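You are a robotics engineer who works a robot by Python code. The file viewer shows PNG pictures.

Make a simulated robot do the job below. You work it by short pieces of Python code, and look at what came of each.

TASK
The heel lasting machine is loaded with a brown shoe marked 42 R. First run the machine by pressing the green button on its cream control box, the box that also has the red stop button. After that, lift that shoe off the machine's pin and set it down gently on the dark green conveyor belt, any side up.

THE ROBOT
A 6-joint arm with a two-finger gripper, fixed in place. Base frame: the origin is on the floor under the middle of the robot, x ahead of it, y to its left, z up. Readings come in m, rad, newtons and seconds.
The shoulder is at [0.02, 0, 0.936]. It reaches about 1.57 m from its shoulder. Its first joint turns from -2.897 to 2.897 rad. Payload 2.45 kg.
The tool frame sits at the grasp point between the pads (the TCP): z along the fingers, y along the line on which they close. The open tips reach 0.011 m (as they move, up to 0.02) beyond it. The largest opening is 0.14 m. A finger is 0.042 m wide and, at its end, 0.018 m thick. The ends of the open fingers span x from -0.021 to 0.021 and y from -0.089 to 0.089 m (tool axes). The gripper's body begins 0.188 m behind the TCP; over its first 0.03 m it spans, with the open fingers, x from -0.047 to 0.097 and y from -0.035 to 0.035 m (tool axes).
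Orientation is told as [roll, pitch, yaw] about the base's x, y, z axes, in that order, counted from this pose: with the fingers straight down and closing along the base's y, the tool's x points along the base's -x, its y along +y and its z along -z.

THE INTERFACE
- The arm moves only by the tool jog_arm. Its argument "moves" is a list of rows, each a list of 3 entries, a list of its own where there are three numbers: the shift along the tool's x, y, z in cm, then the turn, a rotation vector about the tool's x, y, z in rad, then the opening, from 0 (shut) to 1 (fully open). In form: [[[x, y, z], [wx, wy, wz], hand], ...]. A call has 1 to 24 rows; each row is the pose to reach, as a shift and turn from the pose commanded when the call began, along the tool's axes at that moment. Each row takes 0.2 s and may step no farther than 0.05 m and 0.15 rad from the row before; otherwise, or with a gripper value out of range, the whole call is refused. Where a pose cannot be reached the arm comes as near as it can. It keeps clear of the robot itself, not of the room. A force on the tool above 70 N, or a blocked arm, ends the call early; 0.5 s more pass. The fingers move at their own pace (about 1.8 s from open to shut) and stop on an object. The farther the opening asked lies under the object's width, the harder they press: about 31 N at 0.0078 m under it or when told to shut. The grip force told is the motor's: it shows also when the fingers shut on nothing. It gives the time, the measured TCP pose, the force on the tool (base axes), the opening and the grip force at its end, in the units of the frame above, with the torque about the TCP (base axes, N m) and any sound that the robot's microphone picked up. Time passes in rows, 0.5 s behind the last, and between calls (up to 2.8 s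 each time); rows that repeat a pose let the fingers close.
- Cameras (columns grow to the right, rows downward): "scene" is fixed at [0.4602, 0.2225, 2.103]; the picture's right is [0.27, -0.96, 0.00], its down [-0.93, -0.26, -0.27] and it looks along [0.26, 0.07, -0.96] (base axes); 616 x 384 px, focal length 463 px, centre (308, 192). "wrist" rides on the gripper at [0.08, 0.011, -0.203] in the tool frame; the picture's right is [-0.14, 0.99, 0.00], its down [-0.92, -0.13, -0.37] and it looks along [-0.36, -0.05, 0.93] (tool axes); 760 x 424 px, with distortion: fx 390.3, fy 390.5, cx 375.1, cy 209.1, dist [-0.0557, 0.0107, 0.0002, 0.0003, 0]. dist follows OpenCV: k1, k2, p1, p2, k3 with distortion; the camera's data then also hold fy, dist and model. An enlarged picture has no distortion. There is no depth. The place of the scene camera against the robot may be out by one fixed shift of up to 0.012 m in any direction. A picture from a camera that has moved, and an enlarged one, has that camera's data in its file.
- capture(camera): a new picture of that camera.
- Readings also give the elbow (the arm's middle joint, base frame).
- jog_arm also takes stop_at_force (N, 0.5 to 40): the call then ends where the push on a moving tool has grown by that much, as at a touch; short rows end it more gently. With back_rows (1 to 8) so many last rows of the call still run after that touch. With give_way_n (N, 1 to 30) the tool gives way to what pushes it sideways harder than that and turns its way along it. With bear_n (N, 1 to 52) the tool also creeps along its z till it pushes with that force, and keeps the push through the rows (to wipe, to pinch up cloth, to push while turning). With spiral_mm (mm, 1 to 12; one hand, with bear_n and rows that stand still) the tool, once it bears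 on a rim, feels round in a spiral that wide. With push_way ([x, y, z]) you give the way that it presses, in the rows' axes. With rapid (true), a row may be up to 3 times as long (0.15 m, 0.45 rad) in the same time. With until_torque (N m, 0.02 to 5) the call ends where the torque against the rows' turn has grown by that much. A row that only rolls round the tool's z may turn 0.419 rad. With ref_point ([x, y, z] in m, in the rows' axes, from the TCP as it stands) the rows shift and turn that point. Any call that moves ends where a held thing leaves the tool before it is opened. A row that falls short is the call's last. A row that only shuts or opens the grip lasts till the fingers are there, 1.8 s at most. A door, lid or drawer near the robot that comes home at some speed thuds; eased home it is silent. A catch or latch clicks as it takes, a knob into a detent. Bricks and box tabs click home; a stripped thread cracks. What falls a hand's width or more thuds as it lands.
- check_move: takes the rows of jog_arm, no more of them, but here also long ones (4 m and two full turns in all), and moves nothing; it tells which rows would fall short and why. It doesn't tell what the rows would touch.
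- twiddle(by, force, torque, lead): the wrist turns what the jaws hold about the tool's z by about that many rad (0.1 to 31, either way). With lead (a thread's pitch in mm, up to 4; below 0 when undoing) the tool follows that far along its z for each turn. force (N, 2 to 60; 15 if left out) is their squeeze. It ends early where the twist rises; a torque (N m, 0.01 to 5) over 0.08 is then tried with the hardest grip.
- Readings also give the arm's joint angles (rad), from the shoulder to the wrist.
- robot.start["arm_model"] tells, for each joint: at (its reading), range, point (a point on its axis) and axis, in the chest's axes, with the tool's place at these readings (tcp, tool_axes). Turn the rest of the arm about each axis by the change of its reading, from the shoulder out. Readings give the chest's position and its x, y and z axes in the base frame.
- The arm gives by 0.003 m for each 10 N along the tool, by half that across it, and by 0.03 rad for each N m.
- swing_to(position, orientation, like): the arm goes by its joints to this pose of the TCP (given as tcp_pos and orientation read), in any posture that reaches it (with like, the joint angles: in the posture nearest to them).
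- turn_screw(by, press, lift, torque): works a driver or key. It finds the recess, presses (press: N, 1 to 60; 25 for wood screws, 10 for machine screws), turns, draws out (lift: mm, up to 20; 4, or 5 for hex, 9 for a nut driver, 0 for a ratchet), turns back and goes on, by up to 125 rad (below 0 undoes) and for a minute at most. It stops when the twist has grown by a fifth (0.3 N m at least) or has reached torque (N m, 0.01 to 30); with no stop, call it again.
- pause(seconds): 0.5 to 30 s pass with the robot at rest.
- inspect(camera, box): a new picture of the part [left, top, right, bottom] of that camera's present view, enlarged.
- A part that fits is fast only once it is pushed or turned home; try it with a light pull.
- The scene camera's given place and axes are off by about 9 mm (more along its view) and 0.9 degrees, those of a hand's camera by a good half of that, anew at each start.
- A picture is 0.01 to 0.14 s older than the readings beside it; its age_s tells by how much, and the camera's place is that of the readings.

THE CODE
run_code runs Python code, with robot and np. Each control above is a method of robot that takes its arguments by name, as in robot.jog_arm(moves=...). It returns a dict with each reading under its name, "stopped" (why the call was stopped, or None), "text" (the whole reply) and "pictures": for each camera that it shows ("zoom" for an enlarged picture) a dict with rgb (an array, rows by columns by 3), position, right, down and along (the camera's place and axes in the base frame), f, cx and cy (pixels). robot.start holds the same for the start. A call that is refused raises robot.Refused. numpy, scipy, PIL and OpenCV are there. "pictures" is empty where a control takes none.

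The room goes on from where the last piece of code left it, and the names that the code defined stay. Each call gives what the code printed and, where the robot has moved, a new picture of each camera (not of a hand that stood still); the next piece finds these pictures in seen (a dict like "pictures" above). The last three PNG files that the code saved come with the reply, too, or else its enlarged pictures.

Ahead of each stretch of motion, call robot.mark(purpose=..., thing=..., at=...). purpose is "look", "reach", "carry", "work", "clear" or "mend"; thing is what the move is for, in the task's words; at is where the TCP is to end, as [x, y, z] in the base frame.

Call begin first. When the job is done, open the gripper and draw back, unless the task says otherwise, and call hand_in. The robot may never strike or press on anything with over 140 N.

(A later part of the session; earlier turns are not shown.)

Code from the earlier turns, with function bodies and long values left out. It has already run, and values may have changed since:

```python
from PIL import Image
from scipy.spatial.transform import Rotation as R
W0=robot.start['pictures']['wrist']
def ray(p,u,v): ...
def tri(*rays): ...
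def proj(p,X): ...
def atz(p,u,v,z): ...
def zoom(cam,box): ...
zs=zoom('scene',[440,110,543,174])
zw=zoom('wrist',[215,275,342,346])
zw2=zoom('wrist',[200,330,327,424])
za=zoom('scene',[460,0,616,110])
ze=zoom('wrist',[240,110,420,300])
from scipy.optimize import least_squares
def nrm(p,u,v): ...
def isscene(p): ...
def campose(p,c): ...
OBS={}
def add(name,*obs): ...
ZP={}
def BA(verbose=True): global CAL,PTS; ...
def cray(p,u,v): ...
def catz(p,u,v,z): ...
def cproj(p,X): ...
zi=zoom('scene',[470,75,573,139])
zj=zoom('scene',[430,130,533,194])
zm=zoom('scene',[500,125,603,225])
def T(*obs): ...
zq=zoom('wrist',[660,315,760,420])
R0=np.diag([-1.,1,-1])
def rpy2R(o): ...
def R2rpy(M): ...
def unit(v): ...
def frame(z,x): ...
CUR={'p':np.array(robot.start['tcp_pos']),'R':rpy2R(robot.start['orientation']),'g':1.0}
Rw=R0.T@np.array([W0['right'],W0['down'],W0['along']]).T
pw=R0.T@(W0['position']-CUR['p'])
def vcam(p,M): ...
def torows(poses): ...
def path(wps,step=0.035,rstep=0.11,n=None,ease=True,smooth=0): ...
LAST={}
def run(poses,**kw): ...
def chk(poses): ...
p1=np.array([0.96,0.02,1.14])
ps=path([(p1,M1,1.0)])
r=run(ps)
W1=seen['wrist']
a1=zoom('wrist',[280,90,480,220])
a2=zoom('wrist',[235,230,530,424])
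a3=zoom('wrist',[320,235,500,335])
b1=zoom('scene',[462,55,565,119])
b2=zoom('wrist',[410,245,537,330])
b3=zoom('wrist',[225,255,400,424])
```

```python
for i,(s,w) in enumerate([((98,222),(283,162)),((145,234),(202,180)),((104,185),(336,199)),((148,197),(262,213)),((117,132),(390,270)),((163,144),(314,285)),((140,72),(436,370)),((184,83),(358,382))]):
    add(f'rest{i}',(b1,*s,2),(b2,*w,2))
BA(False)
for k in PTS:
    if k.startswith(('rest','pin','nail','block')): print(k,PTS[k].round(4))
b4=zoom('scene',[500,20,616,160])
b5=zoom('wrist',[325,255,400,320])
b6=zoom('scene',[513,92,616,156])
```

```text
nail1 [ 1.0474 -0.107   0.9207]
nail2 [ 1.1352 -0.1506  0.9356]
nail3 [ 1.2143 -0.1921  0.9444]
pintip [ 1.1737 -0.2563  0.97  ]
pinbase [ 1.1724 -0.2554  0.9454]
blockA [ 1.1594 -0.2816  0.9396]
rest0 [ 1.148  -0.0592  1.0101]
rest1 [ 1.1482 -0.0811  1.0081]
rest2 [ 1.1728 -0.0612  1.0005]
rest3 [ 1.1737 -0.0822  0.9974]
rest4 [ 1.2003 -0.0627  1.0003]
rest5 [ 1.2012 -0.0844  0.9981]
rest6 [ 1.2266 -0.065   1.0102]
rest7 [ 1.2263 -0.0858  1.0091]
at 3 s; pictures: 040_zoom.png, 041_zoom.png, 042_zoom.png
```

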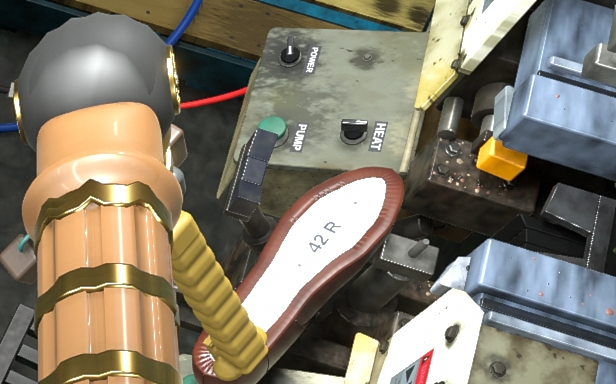

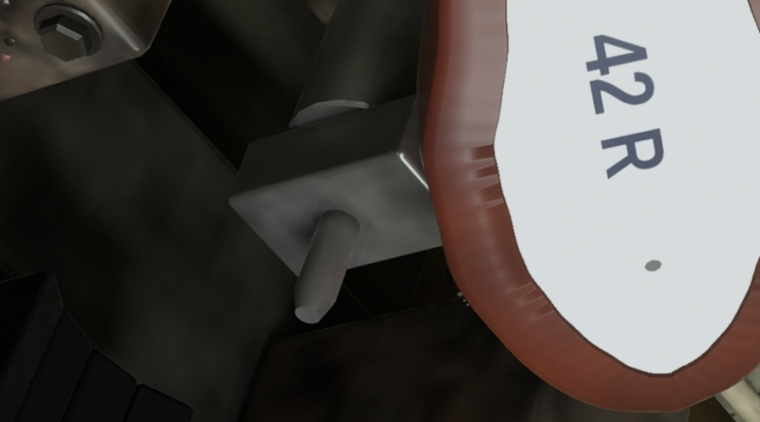

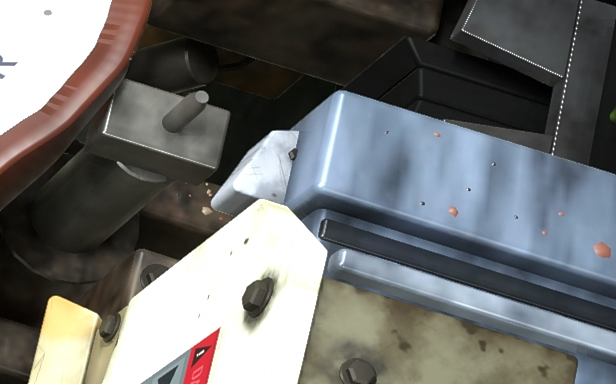

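```python
c1=zoom('wrist',[320,115,447,186])
c2=zoom('wrist',[338,245,465,320])
c3=zoom('scene',[180,0,283,64])
```

```text
at 3 s; pictures: 043_zoom.png, 044_zoom.png, 045_zoom.png
```

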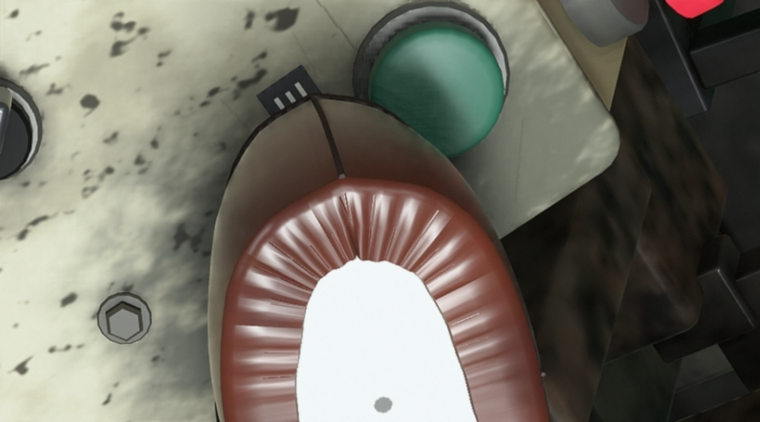

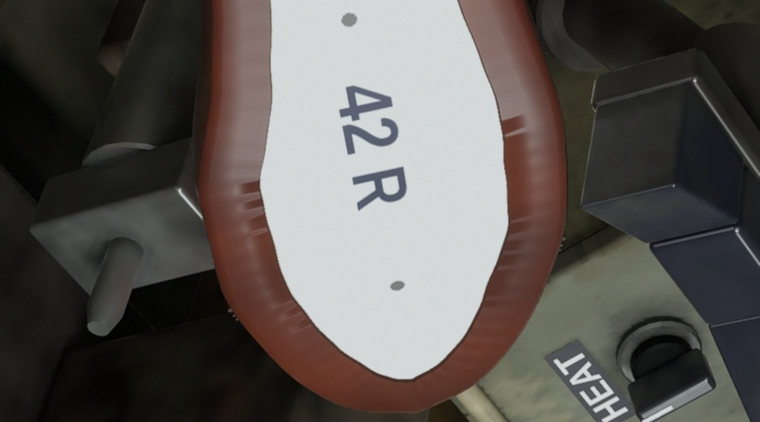

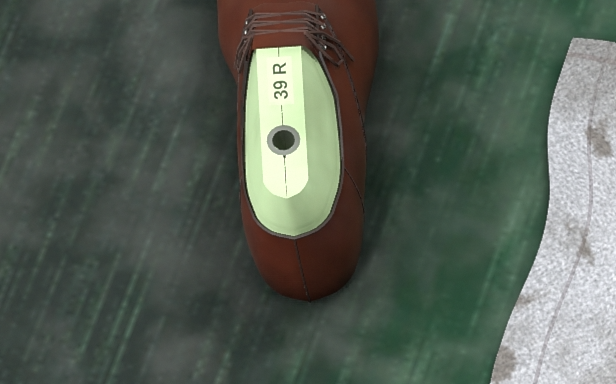

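```python
c4=zoom('scene',[75,132,178,196])
c5=zoom('scene',[215,200,318,264])
c6=zoom('wrist',[330,175,457,260])
```

```text
at 3 s; pictures: 046_zoom.png, 047_zoom.png, 048_zoom.png
```

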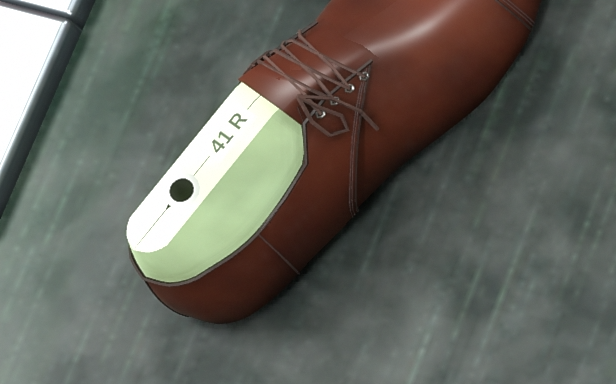

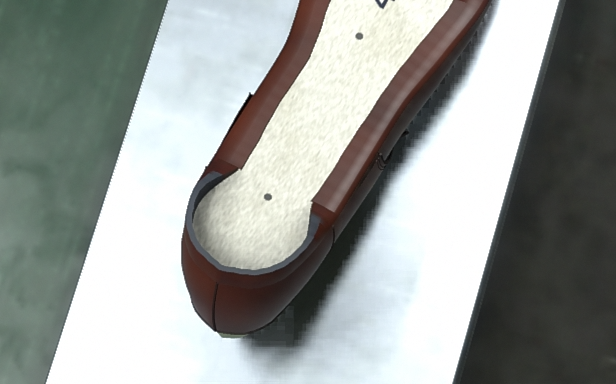

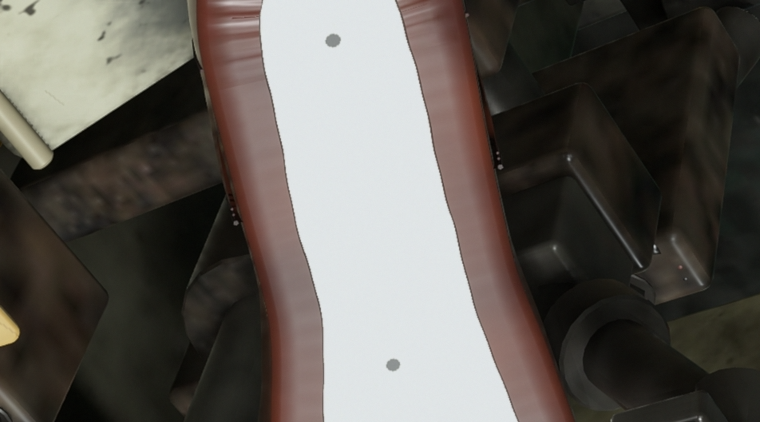

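```python
add('hole39',(c3,283,139),(zq,586,208))
add('rear39',(c3,287,198),(zq,572,156))
add('front39',(c3,279,47),(zq,611,292))
add('collar39',(c3,294,238,2),(zq,523,107,2))
add('seam39',(c3,307,299,4),(zq,437,30,4))
add('collar',(c1,314,97,2),(zw,193,201,2),(zj,226,217,3))
add('heelseam',(c1,342,177,2),(zj,213,160,2))
add('wrL',(c2,259,182,2),(zi,299,213,2))
add('wrR',(c2,501,120,2),(zi,177,151,2))
add('toein',(c2,405,380,4),(zi,366,62,3))
add('pleat',(c1,358,259,3),(zs,180,254,3),(zw2,321,61,3))
add('stL',(c6,236,222,2),(zs,354,162,2))
add('stR',(c6,500,166,2),(zw2,370,250,2))
add('nail1',(c1,383,405),(c6,333,40),(zj,286,80));add('nail2',(c6,393,365),(c2,349,19));add('nail3',(c2,397,286),(b5,653,266))
for i,(s,w) in enumerate([((413,293),(175,209)),((442,297),(157,226)),((424,372),(94,154)),((395,367),(113,138))]): add(f'wip{i}',(zj,*s),(a1,*w))
for i,(s,w) in enumerate([((160,267),(94,128)),((176,270),(76,145)),((165,318),(14,67)),((148,314),(32,52))]): add(f'dw{i}',(zm,*s),(a1,*w))
add('pintip',(b5,307,314,2),(b6,201,96));add('pinbase',(b5,338,226,3),(b6,172,122,2))
add('blockB',(b5,398,153,3),(b6,103,134,2));add('blockA',(b5,229,203,2),(b6,221,166,2))
add('button',(c1,437,91,3))
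BA()
```

```text
cal [ 0.0017  0.002  -0.008   0.0061  0.0037  0.0038 -0.0004  0.0018  0.0024
 -0.0059  0.0023 -0.0043] 
sd [0.0048 0.0047 0.0077 0.0041 0.0043 0.0041 0.0033 0.0034 0.0026 0.0042
 0.0042 0.0039]
button       [ 1.022  -0.0958  0.8363] [0.0037 0.0037 0.0078] 0.7
bolt         [ 1.2511 -0.1006  0.632 ] [0.0072 0.0052 0.0122] 0.3
heelseam     [ 1.0015 -0.082   0.9192] [0.0032 0.0033 0.0065] 0.4
nail1        [ 1.0475 -0.1069  0.9224] [0.0034 0.0035 0.0064] 0.3
L1           [0.6672 0.4169 0.8046] [0.0043 0.0059 0.0085] 0.5
L2           [0.7616 0.4016 0.7768] [0.0044 0.0059 0.0095] 0.3
L3           [0.8463 0.3883 0.744 ] [0.0048 0.0059 0.0106] 0.0
seamA        [0.8488 0.5144 0.7015] [0.0052 0.0071 0.0102] 0.5
seamB        [0.8517 0.3163 0.6968] [0.0052 0.0055 0.0134] 0.5
stool        [0.9128 0.1376 0.2679] [0.0181 0.006  0.0761] 0.1
stoolfoot    [ 0.9215  0.138  -0.    ] [0.0076 0.007  0.003 ] 0.3
hose         [1.5119 0.1554 0.5624] [0.0147 0.0063 0.0173] 0.5
hole39       [1.3195 0.7313 0.7846] [0.009  0.0089 0.0089] 0.4
clothc       [1.1149 0.5968 0.6979] [0.008  0.0086 0.0115] 0.0
flower       [1.2973 0.3442 0.711 ] [0.0126 0.0071 0.0155] 0.2
nail2        [ 1.1352 -0.1505  0.9372] [0.004  0.0041 0.0065] 0.3
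nail3        [ 1.2144 -0.192   0.946 ] [0.0045 0.0045 0.0065] 0.2
pintip       [ 1.1737 -0.2559  0.9718] [0.004  0.0045 0.0063] 0.5
pinbase      [ 1.1727 -0.255   0.947 ] [0.0041 0.0046 0.0067] 0.3
blockA       [ 1.1595 -0.2814  0.9416] [0.0039 0.0046 0.0067] 0.8
boxbolt      [ 1.0223 -0.1865  0.8634] [0.0036 0.0041 0.0079] 0.1
pump         [ 1.3505 -0.1255  0.8407] [0.01   0.0065 0.0112] 0.9
boltG        [ 1.4552 -0.2082  0.8617] [0.0086 0.0063 0.0093] 0.3
yellowF      [ 1.2538 -0.297   1.0189] [0.0069 0.0069 0.0082] 0.6
Elab         [ 1.0037 -0.1254  0.839 ] [0.0039 0.0037 0.0081] 0.6
rest0        [ 1.1483 -0.0594  1.0111] [0.0046 0.0041 0.0061] 0.5
rest1        [ 1.1485 -0.0812  1.0091] [0.0044 0.0041 0.006 ] 0.2
rest2        [ 1.1731 -0.0614  1.0015] [0.0048 0.0042 0.0061] 0.4
rest3        [ 1.174  -0.0824  0.9985] [0.0047 0.0042 0.0061] 0.0
rest4        [ 1.2007 -0.0629  1.0013] [0.005  0.0042 0.0061] 0.0
rest5        [ 1.2016 -0.0845  0.9991] [0.0049 0.0043 0.0061] 0.1
rest6        [ 1.2271 -0.0651  1.0113] [0.0051 0.0043 0.0059] 0.3
rest7        [ 1.2267 -0.086   1.0102] [0.005  0.0043 0.006 ] 0.5
rear39       [1.2848 0.7181 0.7835] [0.0086 0.0088 0.0089] 0.2
front39      [1.3727 0.75   0.7904] [0.0096 0.0091 0.0091] 0.1
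collar39     [1.2796 0.7171 0.7543] [0.0088 0.0089 0.0094] 0.0
seam39       [1.2791 0.719  0.6945] [0.0098 0.0098 0.0113] 0.1
collar       [ 1.0004 -0.1069  0.8635] [0.0034 0.0034 0.0072] 0.4
wrL          [ 1.1586 -0.1932  0.9547] [0.0042 0.0044 0.0066] 0.8
wrR          [ 1.1886 -0.1434  0.9278] [0.0048 0.0045 0.007 ] 1.9
toein        [ 1.2505 -0.2165  0.9441] [0.0054 0.0052 0.0073] 0.1
pleat        [ 1.0176 -0.0906  0.9201] [0.0035 0.0036 0.0068] 0.8
stL          [ 1.0729 -0.1551  0.9398] [0.0037 0.004  0.0068] 0.2
stR          [ 1.1061 -0.0988  0.9123] [0.0044 0.0042 0.0072] 0.2
wip0         [ 0.9842 -0.1977  0.8671] [0.0032 0.0037 0.0075] 0.2
wip1         [ 0.9858 -0.2111  0.8675] [0.0032 0.0038 0.0075] 0.4
wip2         [ 0.9445 -0.2067  0.8722] [0.0031 0.0036 0.0073] 0.4
wip3         [ 0.9437 -0.1935  0.8717] [0.0031 0.0035 0.0073] 0.1
dw0          [ 0.936  -0.1989  0.8697] [0.0031 0.0037 0.0075] 0.0
dw1          [ 0.9365 -0.2099  0.8724] [0.0031 0.0038 0.0075] 0.4
dw2          [ 0.8974 -0.207   0.8721] [0.003  0.0036 0.0074] 0.5
dw3          [ 0.8974 -0.1949  0.8718] [0.003  0.0036 0.0074] 0.4
blockB       [ 1.16   -0.2258  0.9447] [0.0042 0.0046 0.0068] 0.1
at 3 s; pictures: none, as the robot has not moved
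```

```python
def shoeframe(P,pitch_off=np.radians(4.0)):
    pts=np.array([P['heelseam'],P['collar'],P['nail1'],P['pleat'],(P['stL']+P['stR'])/2,P['nail2'],P['nail3']])
    c=pts.mean(0);ys=np.linalg.svd(pts-c)[2][2];ys*=np.sign(ys[1])
    return c,ys,(pts-c)@ys
c,ys,e=shoeframe(PTS);print(ys,e.round(4),unit(PTS['stR']-PTS['stL']),unit(PTS['wrR']-PTS['wrL']))
d=PTS['nail3']-PTS['nail1'];xs=unit(d-ys*(d@ys));zs_=np.cross(xs,ys)
a=np.radians(2.0);xs,zs_=xs*np.cos(a)-zs_*np.sin(a),zs_*np.cos(a)+xs*np.sin(a)
Ms=np.c_[xs,ys,zs_];O=PTS['nail1'].copy();print(Ms.T)
for k in ['heelseam','collar','pleat','stL','stR','nail2','nail3','wrL','wrR','toein','button','Elab','boxbolt','blockB','pintip','rest0','rest1','rest3','rest5']: print(k,(Ms.T@(PTS[k]-O)).round(4))
# 39R in its own frame
x9=unit(PTS['front39']-PTS['rear39']);y9=unit(np.cross([0,0,1],x9));z9=np.cross(x9,y9);M9=np.c_[x9,y9,z9];print('x9',x9)
for k in ['rear39','front39','collar39','seam39']: print(k,(M9.T@(PTS[k]-PTS['hole39'])).round(4))
A=[catz(c4,137,247,0.784),catz(c4,181,189,0.786),catz(c4,261,96,0.790)];print('41',np.linalg.norm(A[1]-A[0]),np.linalg.norm(A[2]-A[0]))
# pads in tool frame
def tool_pt(p,u,v,axis,val,Pt,Mt):
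    o,d=cray(p,u,v);o=Mt.T@(o-Pt);d=Mt.T@d;return o+d*(val-o[axis])/d[axis]
for uv,y in [((255,262),-0.07),((245,192),-0.07),((503,230),0.07),((502,168),0.07),((501,160),0.07)]: print(uv,tool_pt(W0,*uv,1,y,np.array(robot.start['tcp_pos']),R0).round(4))
print('blue near corner',T((b6,341,93),(b3,316,258)),T((b6,324,186),(b3,254,199)))
print('wiper near',T((b6,212,205),(b3,328,123)),T((b6,270,132),(b3,353,165)))
print('guard near top',T((b6,262,200),(b3,325,22)),T((b6,326,250),(b3,226,207)))
print('holddown',T((b6,462,32),(b3,373,255)),T((b4,502,88),(b3,548,352)))
print('far guard',T((b4,417,108),(b3,632,262)))
```

```text
[ 0.46246129  0.80442579 -0.37286553] [-0.0003 -0.0001 -0.0003 -0.0002  0.0016 -0.0003 -0.0004] [ 0.46844537  0.79437689 -0.38668371] [ 0.46830425  0.77689227 -0.42086759]
[[ 0.88119565 -0.46353318  0.09290436]
 [ 0.46246129  0.80442579 -0.37286553]
 [ 0.09810089  0.37153215  0.92322266]]
heelseam [-0.0523 -0.0001  0.0018]
collar [-0.047   0.0002 -0.0589]
pleat [-0.0341  0.0001  0.001 ]
stL [ 0.0464 -0.0336  0.0006]
stR [ 0.047   0.0374 -0.0005]
nail2 [ 0.0989 -0.      0.0061]
nail3 [ 1.887e-01 -1.000e-04  6.600e-03]
wrL [ 0.141  -0.0301  0.0087]
wrR [0.1418 0.0338 0.0053]
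toein [ 0.2317 -0.0024 -0.0008]
button [-0.0356  0.0293 -0.0779]
Elab [-0.0377 -0.004  -0.0882]
boxbolt [ 0.0092 -0.0537 -0.0866]
blockB [ 0.1563 -0.0519 -0.0125]
pintip [ 0.1849 -0.0799  0.0027]
rest0 [0.0751 0.0517 0.1095]
rest1 [0.0852 0.035  0.0995]
rest3 [0.1072 0.0499 0.0918]
rest5 [0.1326 0.0606 0.0943]
x9 [0.93726191 0.34094263 0.07278901]
rear39 [-0.0372 -0.0006  0.0016]
front39 [ 0.0566 -0.0006  0.0016]
collar39 [-0.0445  0.0003 -0.0272]
seam39 [-0.0487  0.0022 -0.0868]
41 0.035959055066569566 0.09698696256215363
(255, 262) [-0.0192 -0.07   -0.0119]
(245, 192) [ 0.0181 -0.07    0.001 ]
(503, 230) [-0.021   0.07   -0.0055]
(502, 168) [ 0.015  0.07  -0.005]
(501, 160) [ 0.019   0.07   -0.0034]
blue near corner (array([ 1.1091, -0.2551,  1.1022]), array([0.0008, 0.0008])) (array([ 1.067 , -0.255 ,  1.0985]), array([0.0008, 0.0008]))
wiper near (array([ 1.0705, -0.2299,  1.0588]), array([0.0004, 0.0004])) (array([ 1.1084, -0.2508,  1.0551]), array([0.0037, 0.0037]))
guard near top (array([ 1.0835, -0.27  ,  0.9983]), array([0.0267, 0.0267])) (array([ 1.0467, -0.2554,  1.1059]), array([0.0094, 0.0094]))
holddown (array([ 1.1901, -0.3306,  1.0413]), array([0.0001, 0.0001])) (array([ 1.3006, -0.2733,  1.0519]), array([0.003, 0.003]))
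far guard (array([ 1.2949, -0.2167,  1.0037]), array([0.0021, 0.0021]))
at 3 s; pictures: none, as the robot has not moved
```

```python
for uv in [(215,338),(218,290),(182,210),(185,178),(195,342),(155,215)]: print(uv,tool_pt(ze,*uv,1,-0.07,np.array(robot.start['tcp_pos']),R0).round(4))
Mg=frame(-Ms[:,2],-Ms[:,0])
p2=O+Ms@np.array([0.02,0.002,0.085]);print(p2,R2rpy(Mg))
ps=path([(p2,Mg,0.75)],step=0.03);chk(ps)
robot.mark(purpose='reach',thing='brown shoe 42 R',at=(O+Ms@np.array([0.04,0.002,-0.022])).tolist())
r=run(ps)
d1=zoom('wrist',[290,90,490,230])
d2=zoom('wrist',[280,220,500,340])
d3=zoom('wrist',[260,290,520,424])
```

```text
(215, 338) [-0.0195 -0.07   -0.012 ]
(218, 290) [-0.011  -0.07   -0.0018]
(182, 210) [ 0.0149 -0.07   -0.01  ]
(185, 178) [ 0.0206 -0.07   -0.003 ]
(195, 342) [-0.0138 -0.07   -0.0237]
(155, 215) [ 0.0196 -0.07   -0.0249]
[ 1.07436672 -0.08296325  1.00196218] [-0.38384148 -0.09303852 -0.48425219]
every row is in reach
t: 6.0
tcp_pos: [1.0736, -0.082, 1.0031]
orientation: [-0.384, -0.095, -0.487]
force: [-0.2, -0.5, 0.1]
ft_torque: [-0.04, -0.02, 0.06]
finger_gap: 0.109
grasp_force: 0.0
joint angles: [-0.035, 0.81, 0.0, 1.004, -0.379, 1.456, 0.607]
elbow: [0.5583, 0.0173, 1.3829]
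joints allow a turn about the tool's z of: [2.269, -3.491]
chest position: [0.0005, 0.0002, 0.9364]
chest axes: [[1.0, -0.0004, -0.0002], [0.0004, 1.0, 0.0], [0.0002, 0.0, 1.0]]
at 6 s; pictures: scene, wrist, 051_zoom.png, 052_zoom.png, 053_zoom.png
```

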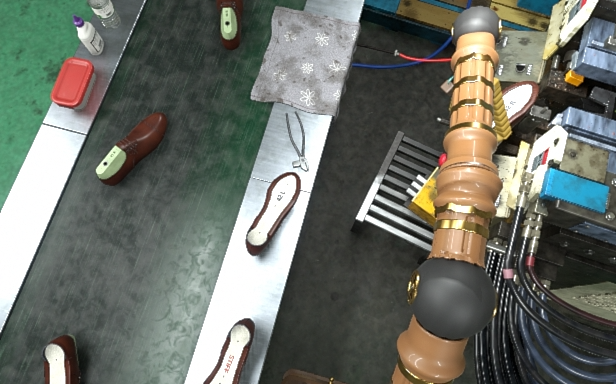

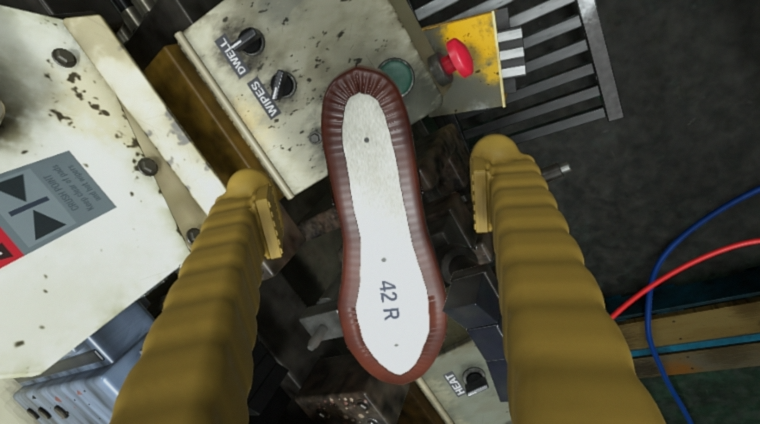

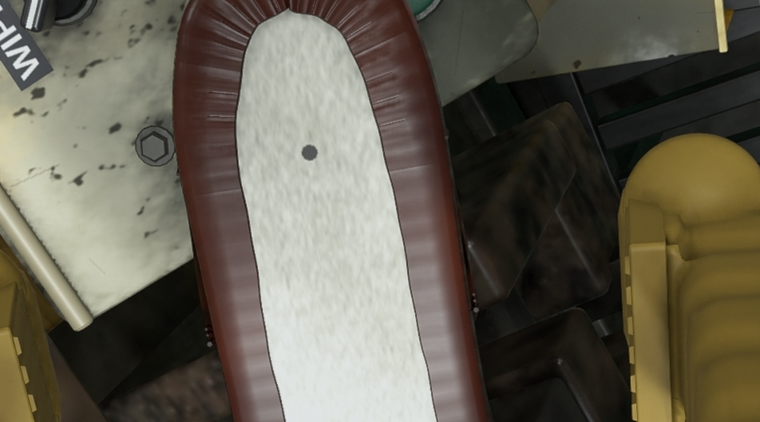

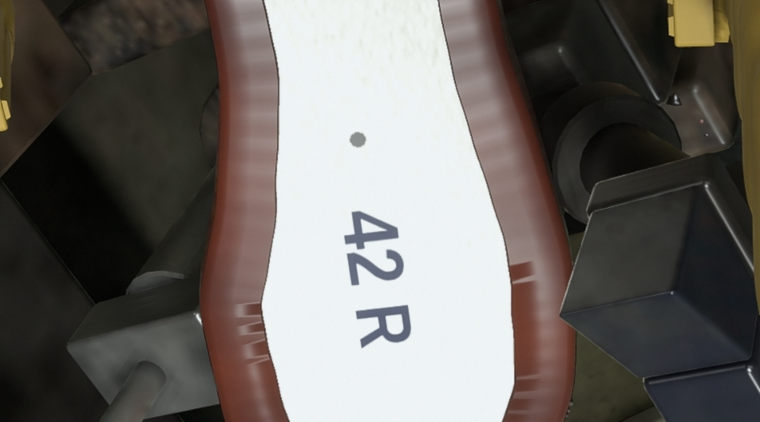

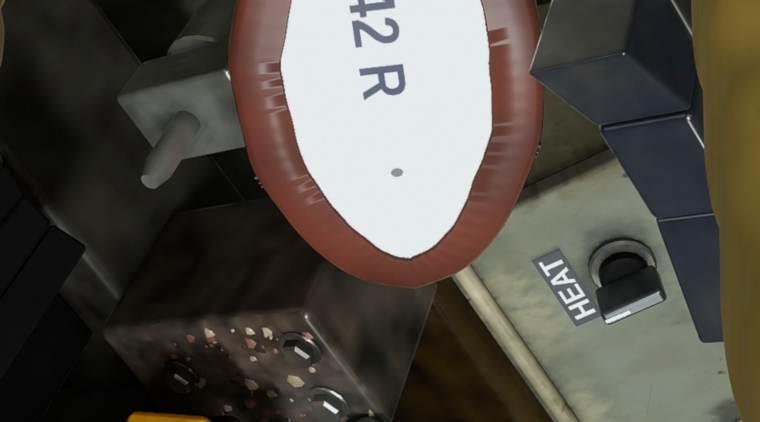

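```python
W2=seen['wrist']
d4=zoom('wrist',[210,20,480,150])
d5=zoom('wrist',[285,295,370,365])
d6=zoom('wrist',[320,50,447,121])
```

```text
at 6 s; pictures: 055_zoom.png, 056_zoom.png, 057_zoom.png
```

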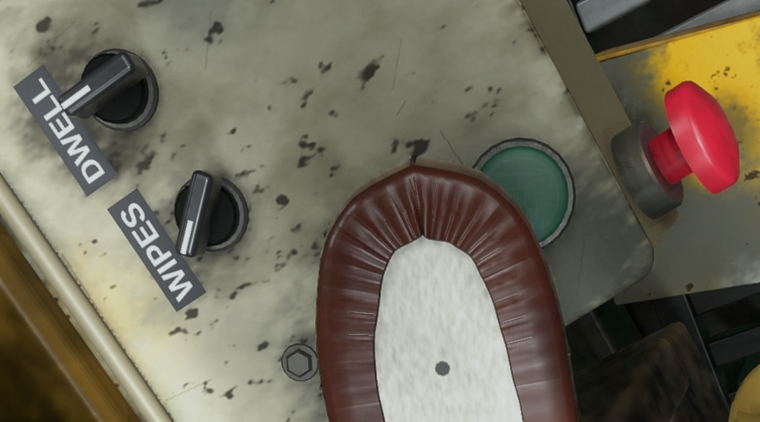

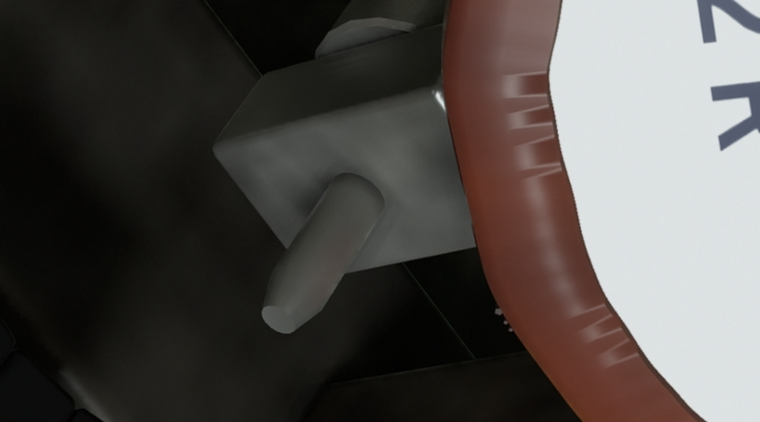

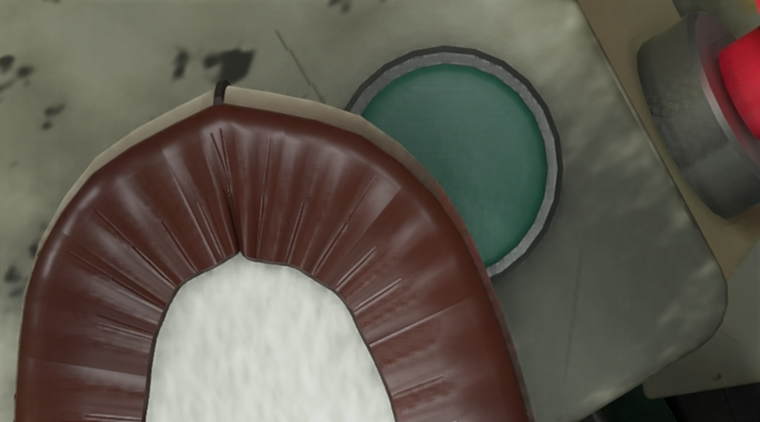

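```python
add('nail1',(d1,309,152),(d4,442,368));add('nail2',(d2,357,140));add('nail3',(d3,397,172))
add('pleat',(d6,241,252,3));add('heelseam',(d6,219,103,4))
add('stL',(d1,209,344));add('stR',(d1,476,310))
add('wrL',(d5,548,72,3),(d2,261,303,2))
add('toein',(d3,410,259,4))
add('pintip',(d5,279,319,2));add('pinbase',(d5,356,197,4));add('blockA',(d5,214,149,2));add('blockB',(d5,438,93,3))
add('boxbolt',(d4,300,362));add('button',(d6,447,170,4))
for i,w in enumerate([(205,292),(177,311),(108,209),(136,189)]): add(f'wip{i}',(d4,*w))
for i,w in enumerate([(115,176),(86,196),(14,87),(44,66)]): add(f'dw{i}',(d4,*w))
add('rest0',(d2,672,292));add('rest1',(d2,561,316));add('rest2',(d3,688,116));add('rest3',(d3,602,126));add('rest5',(d3,658,219));add('rest7',(d3,702,342))
BA()
def mkshoe():
    global Ms,O
    c,ys,e=shoeframe(PTS)
    d=PTS['nail3']-PTS['nail1'];xs=unit(d-ys*(d@ys));z_=np.cross(xs,ys)
    a=np.radians(2.0);xs,z_=xs*np.cos(a)-z_*np.sin(a),z_*np.cos(a)+xs*np.sin(a)
    Ms=np.c_[xs,ys,z_];O=PTS['nail1'].copy();print(Ms.T,O)
    for k in ['heelseam','collar','pleat','stL','stR','nail2','nail3','wrL','wrR','toein','button','Elab','boxbolt','blockB','pintip','rest0','rest1','rest3']: print(k,(Ms.T@(PTS[k]-O)).round(4))
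mkshoe()
```

```text
cal [ 0.0011  0.0001 -0.0078  0.0045  0.006   0.0075 -0.001   0.0028  0.0041
 -0.0047 -0.0028 -0.0023] 
sd [0.0039 0.004  0.0054 0.0031 0.003  0.0029 0.0028 0.0027 0.0023 0.0013
 0.0017 0.0026]
button       [ 1.021  -0.0991  0.8364] [0.0027 0.0027 0.0028] 0.8
bolt         [ 1.2493 -0.1054  0.6322] [0.006  0.0041 0.007 ] 0.4
heelseam     [ 1.001  -0.0854  0.9185] [0.0025 0.0026 0.0025] 0.4
nail1        [ 1.0465 -0.1102  0.9223] [0.0026 0.0027 0.0024] 0.3
L1           [0.6688 0.4158 0.7994] [0.0025 0.0038 0.0062] 0.5
L2           [0.7636 0.4    0.771 ] [0.0029 0.0039 0.0072] 0.3
L3           [0.8487 0.3863 0.7376] [0.0037 0.004  0.0083] 0.0
seamA        [0.8516 0.5128 0.6947] [0.0036 0.0047 0.0076] 0.5
seamB        [0.8541 0.3139 0.6893] [0.0041 0.0038 0.0113] 0.5
stool        [0.9195 0.1321 0.2353] [0.018  0.0042 0.0781] 0.0
stoolfoot    [ 0.9203  0.1326 -0.    ] [0.0049 0.0049 0.003 ] 0.4
hose         [1.5142 0.1491 0.5577] [0.0132 0.0041 0.014 ] 0.6
hole39       [1.3253 0.7288 0.7774] [0.0063 0.0056 0.0054] 0.4
clothc       [1.1193 0.5944 0.6907] [0.0064 0.0062 0.0088] 0.0
flower       [1.3006 0.3397 0.7055] [0.0117 0.0054 0.0134] 0.1
nail2        [ 1.1341 -0.1543  0.9369] [0.003  0.0031 0.0028] 0.3
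nail3        [ 1.2131 -0.1961  0.9455] [0.0033 0.0034 0.0028] 0.3
pintip       [ 1.1723 -0.2599  0.9715] [0.003  0.0032 0.0024] 0.5
pinbase      [ 1.1717 -0.2593  0.946 ] [0.0031 0.0033 0.0027] 0.4
blockA       [ 1.1569 -0.2848  0.9421] [0.003  0.0032 0.0024] 0.8
boxbolt      [ 1.021  -0.19    0.8628] [0.0026 0.0029 0.0028] 0.2
pump         [ 1.3493 -0.1304  0.84  ] [0.0092 0.0057 0.0091] 1.0
boltG        [ 1.4539 -0.2136  0.8609] [0.0073 0.005  0.0066] 0.2
yellowF      [ 1.2523 -0.3013  1.0185] [0.0062 0.0059 0.0061] 0.6
Elab         [ 1.0025 -0.1285  0.8394] [0.0033 0.0032 0.0047] 0.7
rest0        [ 1.1478 -0.0631  1.0107] [0.0034 0.0033 0.0035] 0.7
rest1        [ 1.1475 -0.0848  1.009 ] [0.0032 0.0033 0.0033] 0.2
rest2        [ 1.1733 -0.0654  1.0008] [0.0037 0.0034 0.0037] 1.0
rest3        [ 1.1733 -0.0862  0.9978] [0.0035 0.0034 0.0034] 0.2
rest4        [ 1.2002 -0.0668  1.0007] [0.0039 0.0034 0.0037] 0.1
rest5        [ 1.2009 -0.0886  0.9983] [0.0037 0.0035 0.0034] 0.3
rest6        [ 1.2265 -0.0692  1.0106] [0.004  0.0035 0.0035] 0.4
rest7        [ 1.2254 -0.0901  1.0101] [0.0038 0.0034 0.0032] 0.8
rear39       [1.2904 0.7157 0.7764] [0.0061 0.0055 0.0055] 0.2
front39      [1.3788 0.7475 0.783 ] [0.0068 0.0058 0.0055] 0.1
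collar39     [1.2852 0.7147 0.7469] [0.0063 0.0057 0.006 ] 0.0
seam39       [1.2848 0.7165 0.6866] [0.0076 0.0069 0.0082] 0.1
collar       [ 0.9994 -0.11    0.8637] [0.0028 0.0028 0.0036] 0.6
wrL          [ 1.1573 -0.1971  0.9541] [0.0031 0.0033 0.0028] 0.8
wrR          [ 1.1876 -0.1475  0.9273] [0.0039 0.0036 0.004 ] 1.9
toein        [ 1.2509 -0.2215  0.942 ] [0.0042 0.004  0.0038] 0.8
pleat        [ 1.0162 -0.0931  0.9209] [0.0026 0.0027 0.0026] 0.9
stL          [ 1.0721 -0.159   0.9393] [0.0027 0.003  0.0027] 0.4
stR          [ 1.1056 -0.1028  0.9116] [0.0029 0.003  0.0029] 0.5
wip0         [ 0.9829 -0.2012  0.867 ] [0.0025 0.0027 0.0025] 0.4
wip1         [ 0.9825 -0.2124  0.8718] [0.0026 0.0027 0.0025] 1.9
wip2         [ 0.9429 -0.2096  0.8721] [0.0025 0.0026 0.0023] 0.5
wip3         [ 0.9435 -0.1982  0.8681] [0.0025 0.0026 0.0023] 1.4
dw0          [ 0.9354 -0.2034  0.8665] [0.0025 0.0026 0.0024] 1.1
dw1          [ 0.935  -0.213   0.8726] [0.0024 0.0026 0.0024] 0.5
dw2          [ 0.8958 -0.2095  0.8725] [0.0024 0.0025 0.0022] 0.7
dw3          [ 0.8967 -0.199   0.8678] [0.0024 0.0026 0.0023] 1.8
blockB       [ 1.1598 -0.2304  0.9433] [0.0031 0.0034 0.0028] 0.5
[[ 0.87893843 -0.46818322  0.09094891]
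 [ 0.46563424  0.80109892 -0.37606551]
 [ 0.10320849  0.37288736  0.92211877]] [ 1.04651458 -0.11020325  0.92227271]
heelseam [-0.052   0.0001  0.001 ]
collar [-0.0469  0.0002 -0.0588]
pleat [-0.0347  0.0001  0.0019]
stL [ 0.0469 -0.0336  0.0002]
stR [ 0.0475  0.0375 -0.001 ]
nail2 [ 0.099  -0.      0.0061]
nail3 [0.1888 0.     0.0066]
wrL [ 0.141  -0.03    0.0084]
wrR [0.1419 0.0339 0.0053]
toein [ 0.2335 -0.0014 -0.0023]
button [-0.0355  0.0293 -0.0777]
Elab [-0.0377 -0.004  -0.0878]
boxbolt [ 0.0095 -0.0535 -0.0872]
blockB [ 0.1578 -0.0514 -0.0138]
pintip [ 0.1851 -0.0798  0.0026]
rest0 [0.075  0.0516 0.1095]
rest1 [0.0847 0.0347 0.0999]
rest3 [0.107  0.0499 0.0917]
at 6 s; pictures: none, as the robot has not moved
```

```python
Mg=frame(-Ms[:,2],-Ms[:,0])
pg=O+Ms@np.array([0.039,0.002,-0.017]);print(pg)
robot.mark(purpose='reach',thing='brown shoe 42 R',at=pg.tolist())
r=run(path([(pg,Mg,0.72)],n=10,ease=False),stop_at_force=8)
e1=zoom('wrist',[230,60,540,300])
```

```text
[ 1.0799699  -0.13319928  0.90939157]
t: 10.7
tcp_pos: [1.08, -0.1335, 0.9108]
orientation: [-0.387, -0.091, -0.489]
force: [0.0, 0.7, 0.1]
ft_torque: [0.03, -0.01, 0.0]
finger_gap: 0.1006
grasp_force: 0.0
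joint angles: [0.012, 0.86, 0.0, 1.075, -0.393, 1.332, 0.611]
elbow: [0.5799, -0.0072, 1.355]
joints allow a turn about the tool's z of: [2.269, -3.491]
chest position: [0.0005, 0.0002, 0.9364]
chest axes: [[1.0, -0.0004, -0.0002], [0.0004, 1.0, 0.0], [0.0002, 0.0, 1.0]]
at 11 s; pictures: scene, wrist, 059_zoom.png
```

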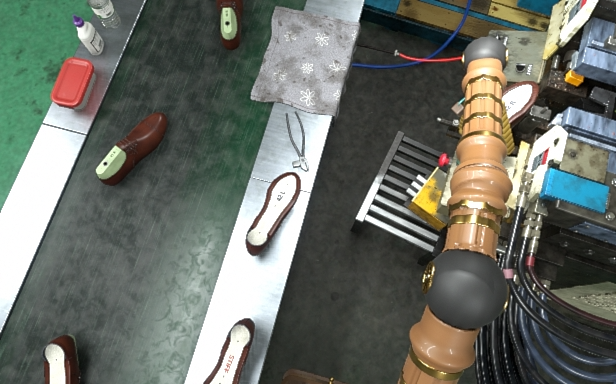

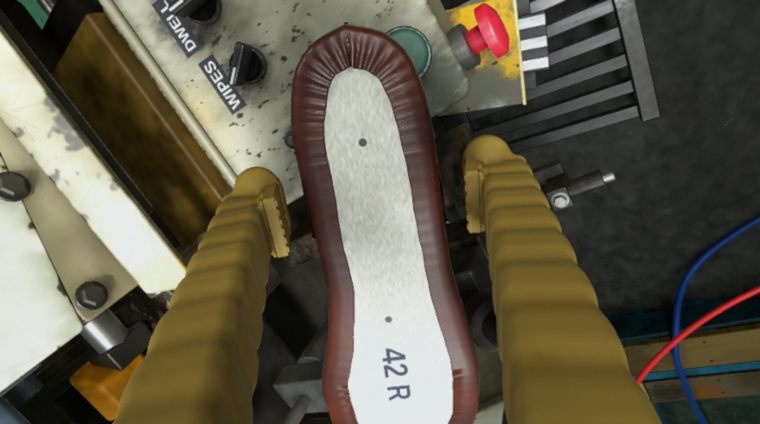

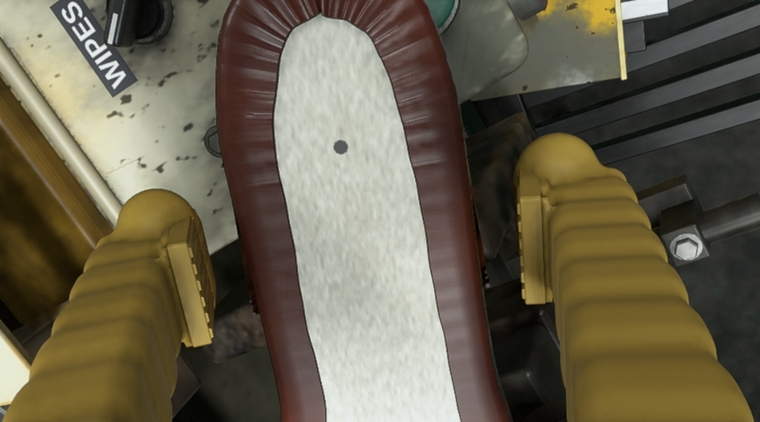

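```python
W3=seen['wrist'];r3=dict(LAST)
BOXES=[[280,10,450,105],[270,120,500,270],[290,300,510,424]]
ref=[zoom('wrist',b) for b in BOXES]
for i,z in enumerate(ref): Image.fromarray(z['rgb']).save(f'ref{i}.png')
```

```text
at 11 s; pictures: ref0.png, ref1.png, ref2.png
```

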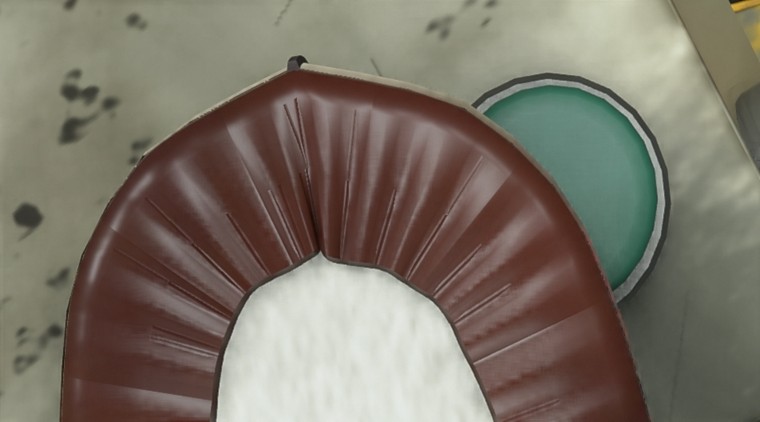

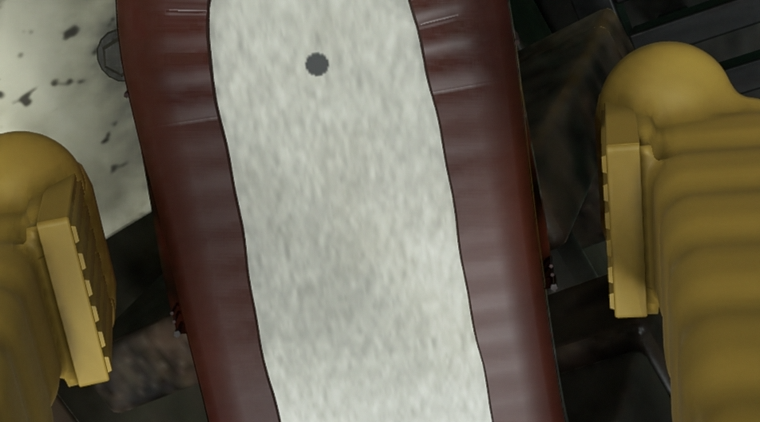

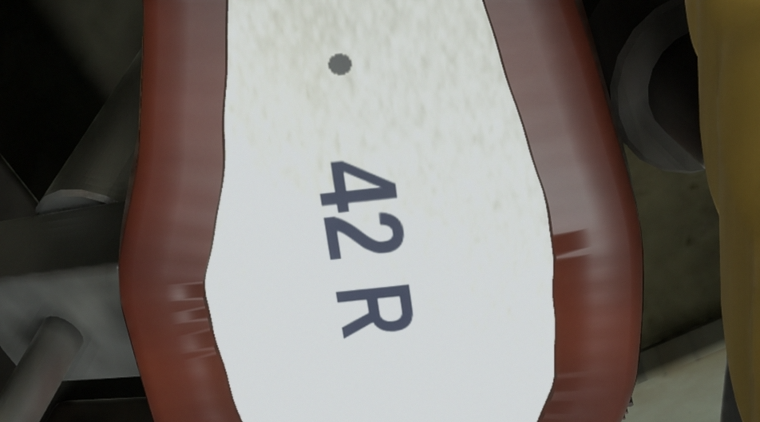

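```python
add('nail1',(ref[1],317,64));add('nail2',(ref[2],340,64));add('pleat',(ref[0],321,251,3));add('heelseam',(ref[0],296,70,5))
add('stL',(ref[1],177,333));add('stR',(ref[1],554,288));add('wrL',(ref[2],205,283,3));add('bolt',(e1,686,246,2));add('button',(ref[0],549,199,4));add('pinbase',(ref[2],60,336,4))
BA(False);print(CAL.round(4));mkshoe()
Pt=np.array(r3['tcp_pos']);Mt=rpy2R(r3['orientation'])
for uv,y in [((69,218),-0.0515),((108,381),-0.0515),((607,143),0.0515),((616,317),0.0515)]: print(uv,tool_pt(ref[1],*uv,1,y,Pt,Mt).round(4),tool_pt(ref[1],*uv,2,-0.011,Pt,Mt).round(4))
r=run([(CUR['p'],CUR['R'],0.0)])
```

```text
[-0.0002  0.002   0.0034  0.0001  0.0094  0.0058 -0.0022 -0.0042  0.0094
 -0.0054 -0.0079 -0.0055]
[[ 0.87919656 -0.46832874  0.08764471]
 [ 0.46406552  0.80003098 -0.38025468]
 [ 0.10796571  0.37499149  0.92071971]] [ 1.04038228 -0.11182352  0.91787953]
heelseam [-0.0515  0.0002  0.0006]
collar [-0.0463  0.0002 -0.0586]
pleat [-0.0346  0.      0.0021]
stL [ 0.0463 -0.0334  0.0008]
stR [ 0.0472  0.037  -0.0006]
nail2 [ 0.0981 -0.0001  0.0065]
nail3 [0.1878 0.     0.0066]
wrL [ 0.1396 -0.0296  0.0094]
wrR [0.1407 0.0336 0.0058]
toein [ 0.2322 -0.0013 -0.002 ]
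button [-0.0352  0.0288 -0.0768]
Elab [-0.0373 -0.0041 -0.0871]
boxbolt [ 0.0098 -0.0531 -0.0872]
blockB [ 0.1572 -0.051  -0.0139]
pintip [ 0.1842 -0.0792  0.0025]
rest0 [0.0744 0.0517 0.1085]
rest1 [0.0842 0.0349 0.0988]
rest3 [0.1064 0.05   0.0908]
(69, 218) [ 0.0234 -0.0515 -0.0129] [ 0.0227 -0.0521 -0.011 ]
(108, 381) [-0.0092 -0.0515 -0.0136] [-0.0105 -0.0524 -0.011 ]
(607, 143) [0.0113 0.0515 0.0288] [ 0.024   0.0438 -0.011 ]
(616, 317) [-0.0295  0.0515  0.0284] [-0.0096  0.0439 -0.011 ]
t: 12.0
tcp_pos: [1.0796, -0.133, 0.9106]
orientation: [-0.389, -0.089, -0.489]
force: [-0.9, 0.1, 0.1]
mean force: [-0.13, 0.67, 0.04]
ft_torque: [-0.04, -0.01, -0.06]
finger_gap: 0.0705
grasp_force: 28.9
joint angles: [0.012, 0.86, 0.0, 1.075, -0.396, 1.333, 0.613]
elbow: [0.5799, -0.0072, 1.355]
joints allow a turn about the tool's z of: [2.269, -3.491]
chest position: [0.0005, 0.0002, 0.9364]
chest axes: [[1.0, -0.0004, -0.0001], [0.0004, 1.0, 0.0], [0.0001, 0.0, 1.0]]
at 12 s; pictures: scene, wrist
```

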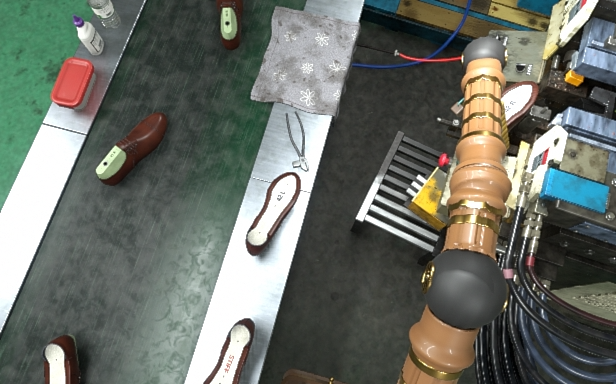

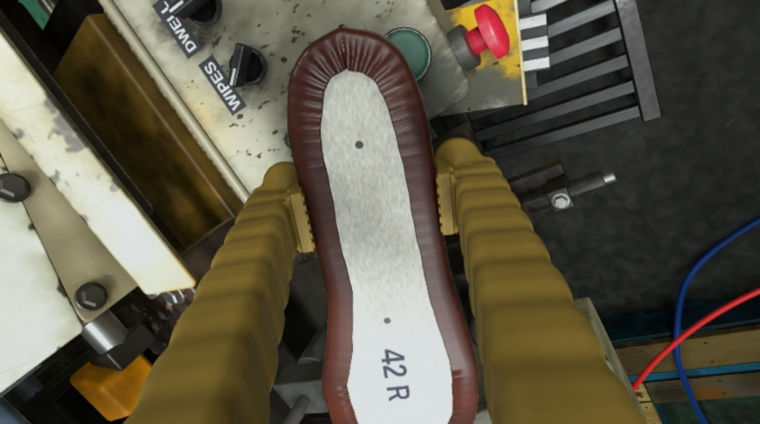

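```python
PAD=[(ref[1],69,218,1,-1),(ref[1],108,381,-1,-1),(ref[1],607,143,1,1),(ref[1],616,317,-1,1)]
def vkey(p): return tuple(np.round(p['position'],4))
VC={}
def campose(p,c,vc=None):
    vc=VC if vc is None else vc
    M=np.array([p['right'],p['down'],p['along']],float).T
    U,_,Vt=np.linalg.svd(M);M=U@Vt
    d=c[:6] if isscene(p) else c[6:12]
    o,M2=np.array(p['position'])+M@d[:3], M@R.from_rotvec(d[3:]).as_matrix()
    k=vkey(p)
    if k in vc:
        v=vc[k];Q=R.from_rotvec(v[3:]).as_matrix();tcp=np.array(p['position'])-M@Rw.T@pw
        o=tcp+Q@(o-tcp)+v[:3];M2=Q@M2
    return o,M2
def toolcam(c=None):
    c=CAL if c is None else c
    U,_,Vt=np.linalg.svd(Rw);M=U@Vt
    return pw+M@c[6:9],M@R.from_rotvec(c[9:12]).as_matrix()
def BA(verbose=True):
    global CAL,PTS,VC
    names=[n for n in OBS if len(OBS[n])>=2]
    X0=np.array([PTS[n] if n in PTS else tri(*[cray(*o[:3]) for o in OBS[n]])[0] for n in names])
    views={}
    I=[];Vw=[];XY=[];SG=[]
    for i,n in enumerate(names):
        for o in OBS[n]:
            k=vkey(o[0]);views.setdefault(k,o[0]);I.append(i);Vw.append(list(views).index(k));XY.append(nrm(*o[:3]))
            SG.append(np.hypot((o[3] if len(o)>3 else 1.5)/o[0]['f'],0.0003 if isscene(o[0]) else 0.0006))
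    I,Vw,XY,SG=map(np.array,(I,Vw,XY,SG));wk=[k for k in views if not isscene(views[k])];nv=len(wk);b=12+6*nv+3
    padn=[nrm(*q[:3]) for q in PAD]
    def res(x,split=False):
        c=x[:12];vc={k:x[12+6*j:18+6*j] for j,k in enumerate(wk)};w,h,z0=x[b-3:b];X=x[b:].reshape(-1,3)
        cp=[campose(views[k],c,vc) for k in views];Os=np.array([a for a,_ in cp]);Mm=np.array([a for _,a in cp])
        q=np.einsum('nij,ni->nj',Mm[Vw],X[I]-Os[Vw]);rr=(q[:,:2]/q[:,2:]-XY)/SG[:,None]
        if split: return rr
        o,M=toolcam(c);pr=[]
        for (_,_,_,sx,sy),xy in zip(PAD,padn):
            u=M.T@(np.array([sx*w,sy*h,z0])-o);pr.append((u[:2]/u[2]-xy)/0.002)
        return np.concatenate([c[:2]/0.007,c[2:3]/0.010,c[3:6]/0.010,c[6:9]/0.003,c[9:12]/0.006,(x[12:b-3].reshape(-1,6)/[6e-4,6e-4,6e-4,.002,.002,.002]).ravel(),rr.ravel(),*pr,[(h-0.051)/0.0015],[(X[names.index(n),2]-ZP[n][0])/ZP[n][1] for n in ZP]])
    s=least_squares(res,np.r_[np.zeros(12+6*nv),0.017,0.051,-0.011,X0.ravel()],loss='soft_l1',f_scale=2.0,x_scale=0.01)
    sd=np.sqrt(np.diag(np.linalg.pinv(s.jac.T@s.jac)));rr=res(s.x,True)
    CAL=s.x[:12];VC={k:s.x[12+6*j:18+6*j] for j,k in enumerate(wk)};PTS={n:s.x[b+3*i:b+3+3*i] for i,n in enumerate(names)}
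    print('cal',CAL.round(4),'\nsd',sd[:12].round(4),'\npad',s.x[b-3:b].round(4),'rms',np.sqrt((rr**2).mean()).round(2))
    for k in VC: print(k,VC[k].round(4))
    if verbose:
        for i,n in enumerate(names):
            if verbose is True or n in verbose: print(f'{n:12s}',PTS[n].round(4),sd[b+3*i:b+3+3*i].round(4),np.abs(rr[I==i]).max().round(1))
BA(['button','nail1','pintip','pinbase','blockA','blockB','rest2','rest3','rest4','rest5','seamA','seamB','seam39','clothc']);mkshoe()
```

```text
cal [-0.001   0.0008 -0.0065  0.0058  0.0063  0.0077  0.001   0.0013  0.0028
 -0.0065 -0.0021 -0.0012] 
sd [0.0038 0.0038 0.0049 0.0031 0.003  0.0027 0.0006 0.002  0.0023 0.0023
 0.0026 0.0027] 
pad [ 0.0175  0.0503 -0.0109] rms 0.4
(np.float64(0.6725), np.float64(0.1298), np.float64(1.3428)) [ 0.0003  0.0003  0.      0.0008 -0.0004 -0.0002]
(np.float64(0.876), np.float64(0.1411), np.float64(1.3024)) [-0.0003 -0.0004 -0.0001 -0.0008  0.0003  0.0002]
(np.float64(1.0277), np.float64(0.0407), np.float64(1.1783)) [-0.0003 -0.0002  0.0006 -0.0013  0.0009  0.0008]
(np.float64(1.0341), np.float64(-0.0108), np.float64(1.0874)) [ 0.0004  0.0003 -0.0006  0.0005 -0.     -0.0001]
button       [ 1.0208 -0.0966  0.8375] [0.0016 0.0014 0.0029] 0.8
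nail1        [ 1.0464 -0.1078  0.9228] [0.0015 0.0013 0.0026] 0.4
seamA        [0.8511 0.5135 0.7003] [0.0033 0.0039 0.0075] 0.5
seamB        [0.8529 0.3154 0.696 ] [0.0037 0.0029 0.0108] 0.6
clothc       [1.1175 0.5947 0.6966] [0.0059 0.0052 0.009 ] 0.0
pintip       [ 1.1722 -0.2574  0.9721] [0.0018 0.002  0.0027] 0.4
pinbase      [ 1.1716 -0.2568  0.9469] [0.0019 0.0021 0.0028] 0.4
blockA       [ 1.1568 -0.2822  0.943 ] [0.0018 0.0021 0.0028] 0.8
rest2        [ 1.1737 -0.0634  1.0005] [0.0028 0.002  0.0036] 1.0
rest3        [ 1.1735 -0.0841  0.9978] [0.0025 0.0021 0.0034] 0.4
rest4        [ 1.2004 -0.0648  1.0008] [0.003  0.0021 0.0036] 0.1
rest5        [ 1.2012 -0.0865  0.9983] [0.0028 0.0021 0.0034] 0.4
seam39       [1.2822 0.7162 0.6928] [0.0069 0.0058 0.0086] 0.1
blockB       [ 1.1599 -0.2281  0.9439] [0.0019 0.0023 0.003 ] 0.6
[[ 0.87880755 -0.4684298   0.09094403]
 [ 0.46610655  0.80187183 -0.37382651]
 [ 0.10218602  0.37091117  0.92302921]] [ 1.0464332  -0.10783763  0.92283798]
heelseam [-0.0519  0.0002  0.0008]
collar [-0.0465  0.0003 -0.0594]
pleat [-0.0349  0.0001  0.0022]
stL [ 0.0468 -0.0336  0.0003]
stR [ 0.0476  0.0374 -0.001 ]
nail2 [0.0991 0.     0.006 ]
nail3 [0.1889 0.     0.0066]
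wrL [ 0.1406 -0.0298  0.0092]
wrR [0.1419 0.0338 0.0051]
toein [ 0.2335 -0.0014 -0.002 ]
button [-0.0356  0.029  -0.0772]
Elab [-0.0373 -0.004  -0.0884]
boxbolt [ 0.0096 -0.0536 -0.0868]
blockB [ 0.1579 -0.0514 -0.0136]
pintip [ 0.1851 -0.0798  0.0029]
rest0 [0.0753 0.0521 0.1087]
rest1 [0.085  0.0351 0.0991]
rest3 [0.1074 0.0503 0.091 ]
at 12 s; pictures: none, as the robot has not moved
```

```python
robot.mark(purpose='mend',thing='brown shoe 42 R, off the pin at the start: put it on the pin',at=[1.175,-0.218,1.017])
w1=CUR['p']+np.array([0.0,0.001,0.02]);w2=np.array([1.081,-0.124,1.0])
ps=path([(w1,CUR['R'],0.0),(w2,CUR['R'],0.0)],step=0.014);print(len(ps))
r=run(ps)
cur=[zoom('wrist',b) for b in BOXES]
```

```text
9
t: 14.3
tcp_pos: [1.0812, -0.1243, 0.9999]
orientation: [-0.388, -0.083, -0.488]
force: [0.7, -0.5, -7.5]
ft_torque: [0.16, 0.31, 0.03]
finger_gap: 0.0697
grasp_force: 26.5
joint angles: [0.003, 0.829, 0.0, 0.972, -0.384, 1.464, 0.564]
elbow: [0.566, 0.001, 1.3759]
joints allow a turn about the tool's z of: [2.443, -3.491]
chest position: [0.0006, 0.0002, 0.9364]
chest axes: [[1.0, -0.0004, -0.0002], [0.0004, 1.0, 0.0], [0.0002, 0.0, 1.0]]
at 14 s; pictures: scene, wrist, 067_zoom.png, 068_zoom.png, 069_zoom.png
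```

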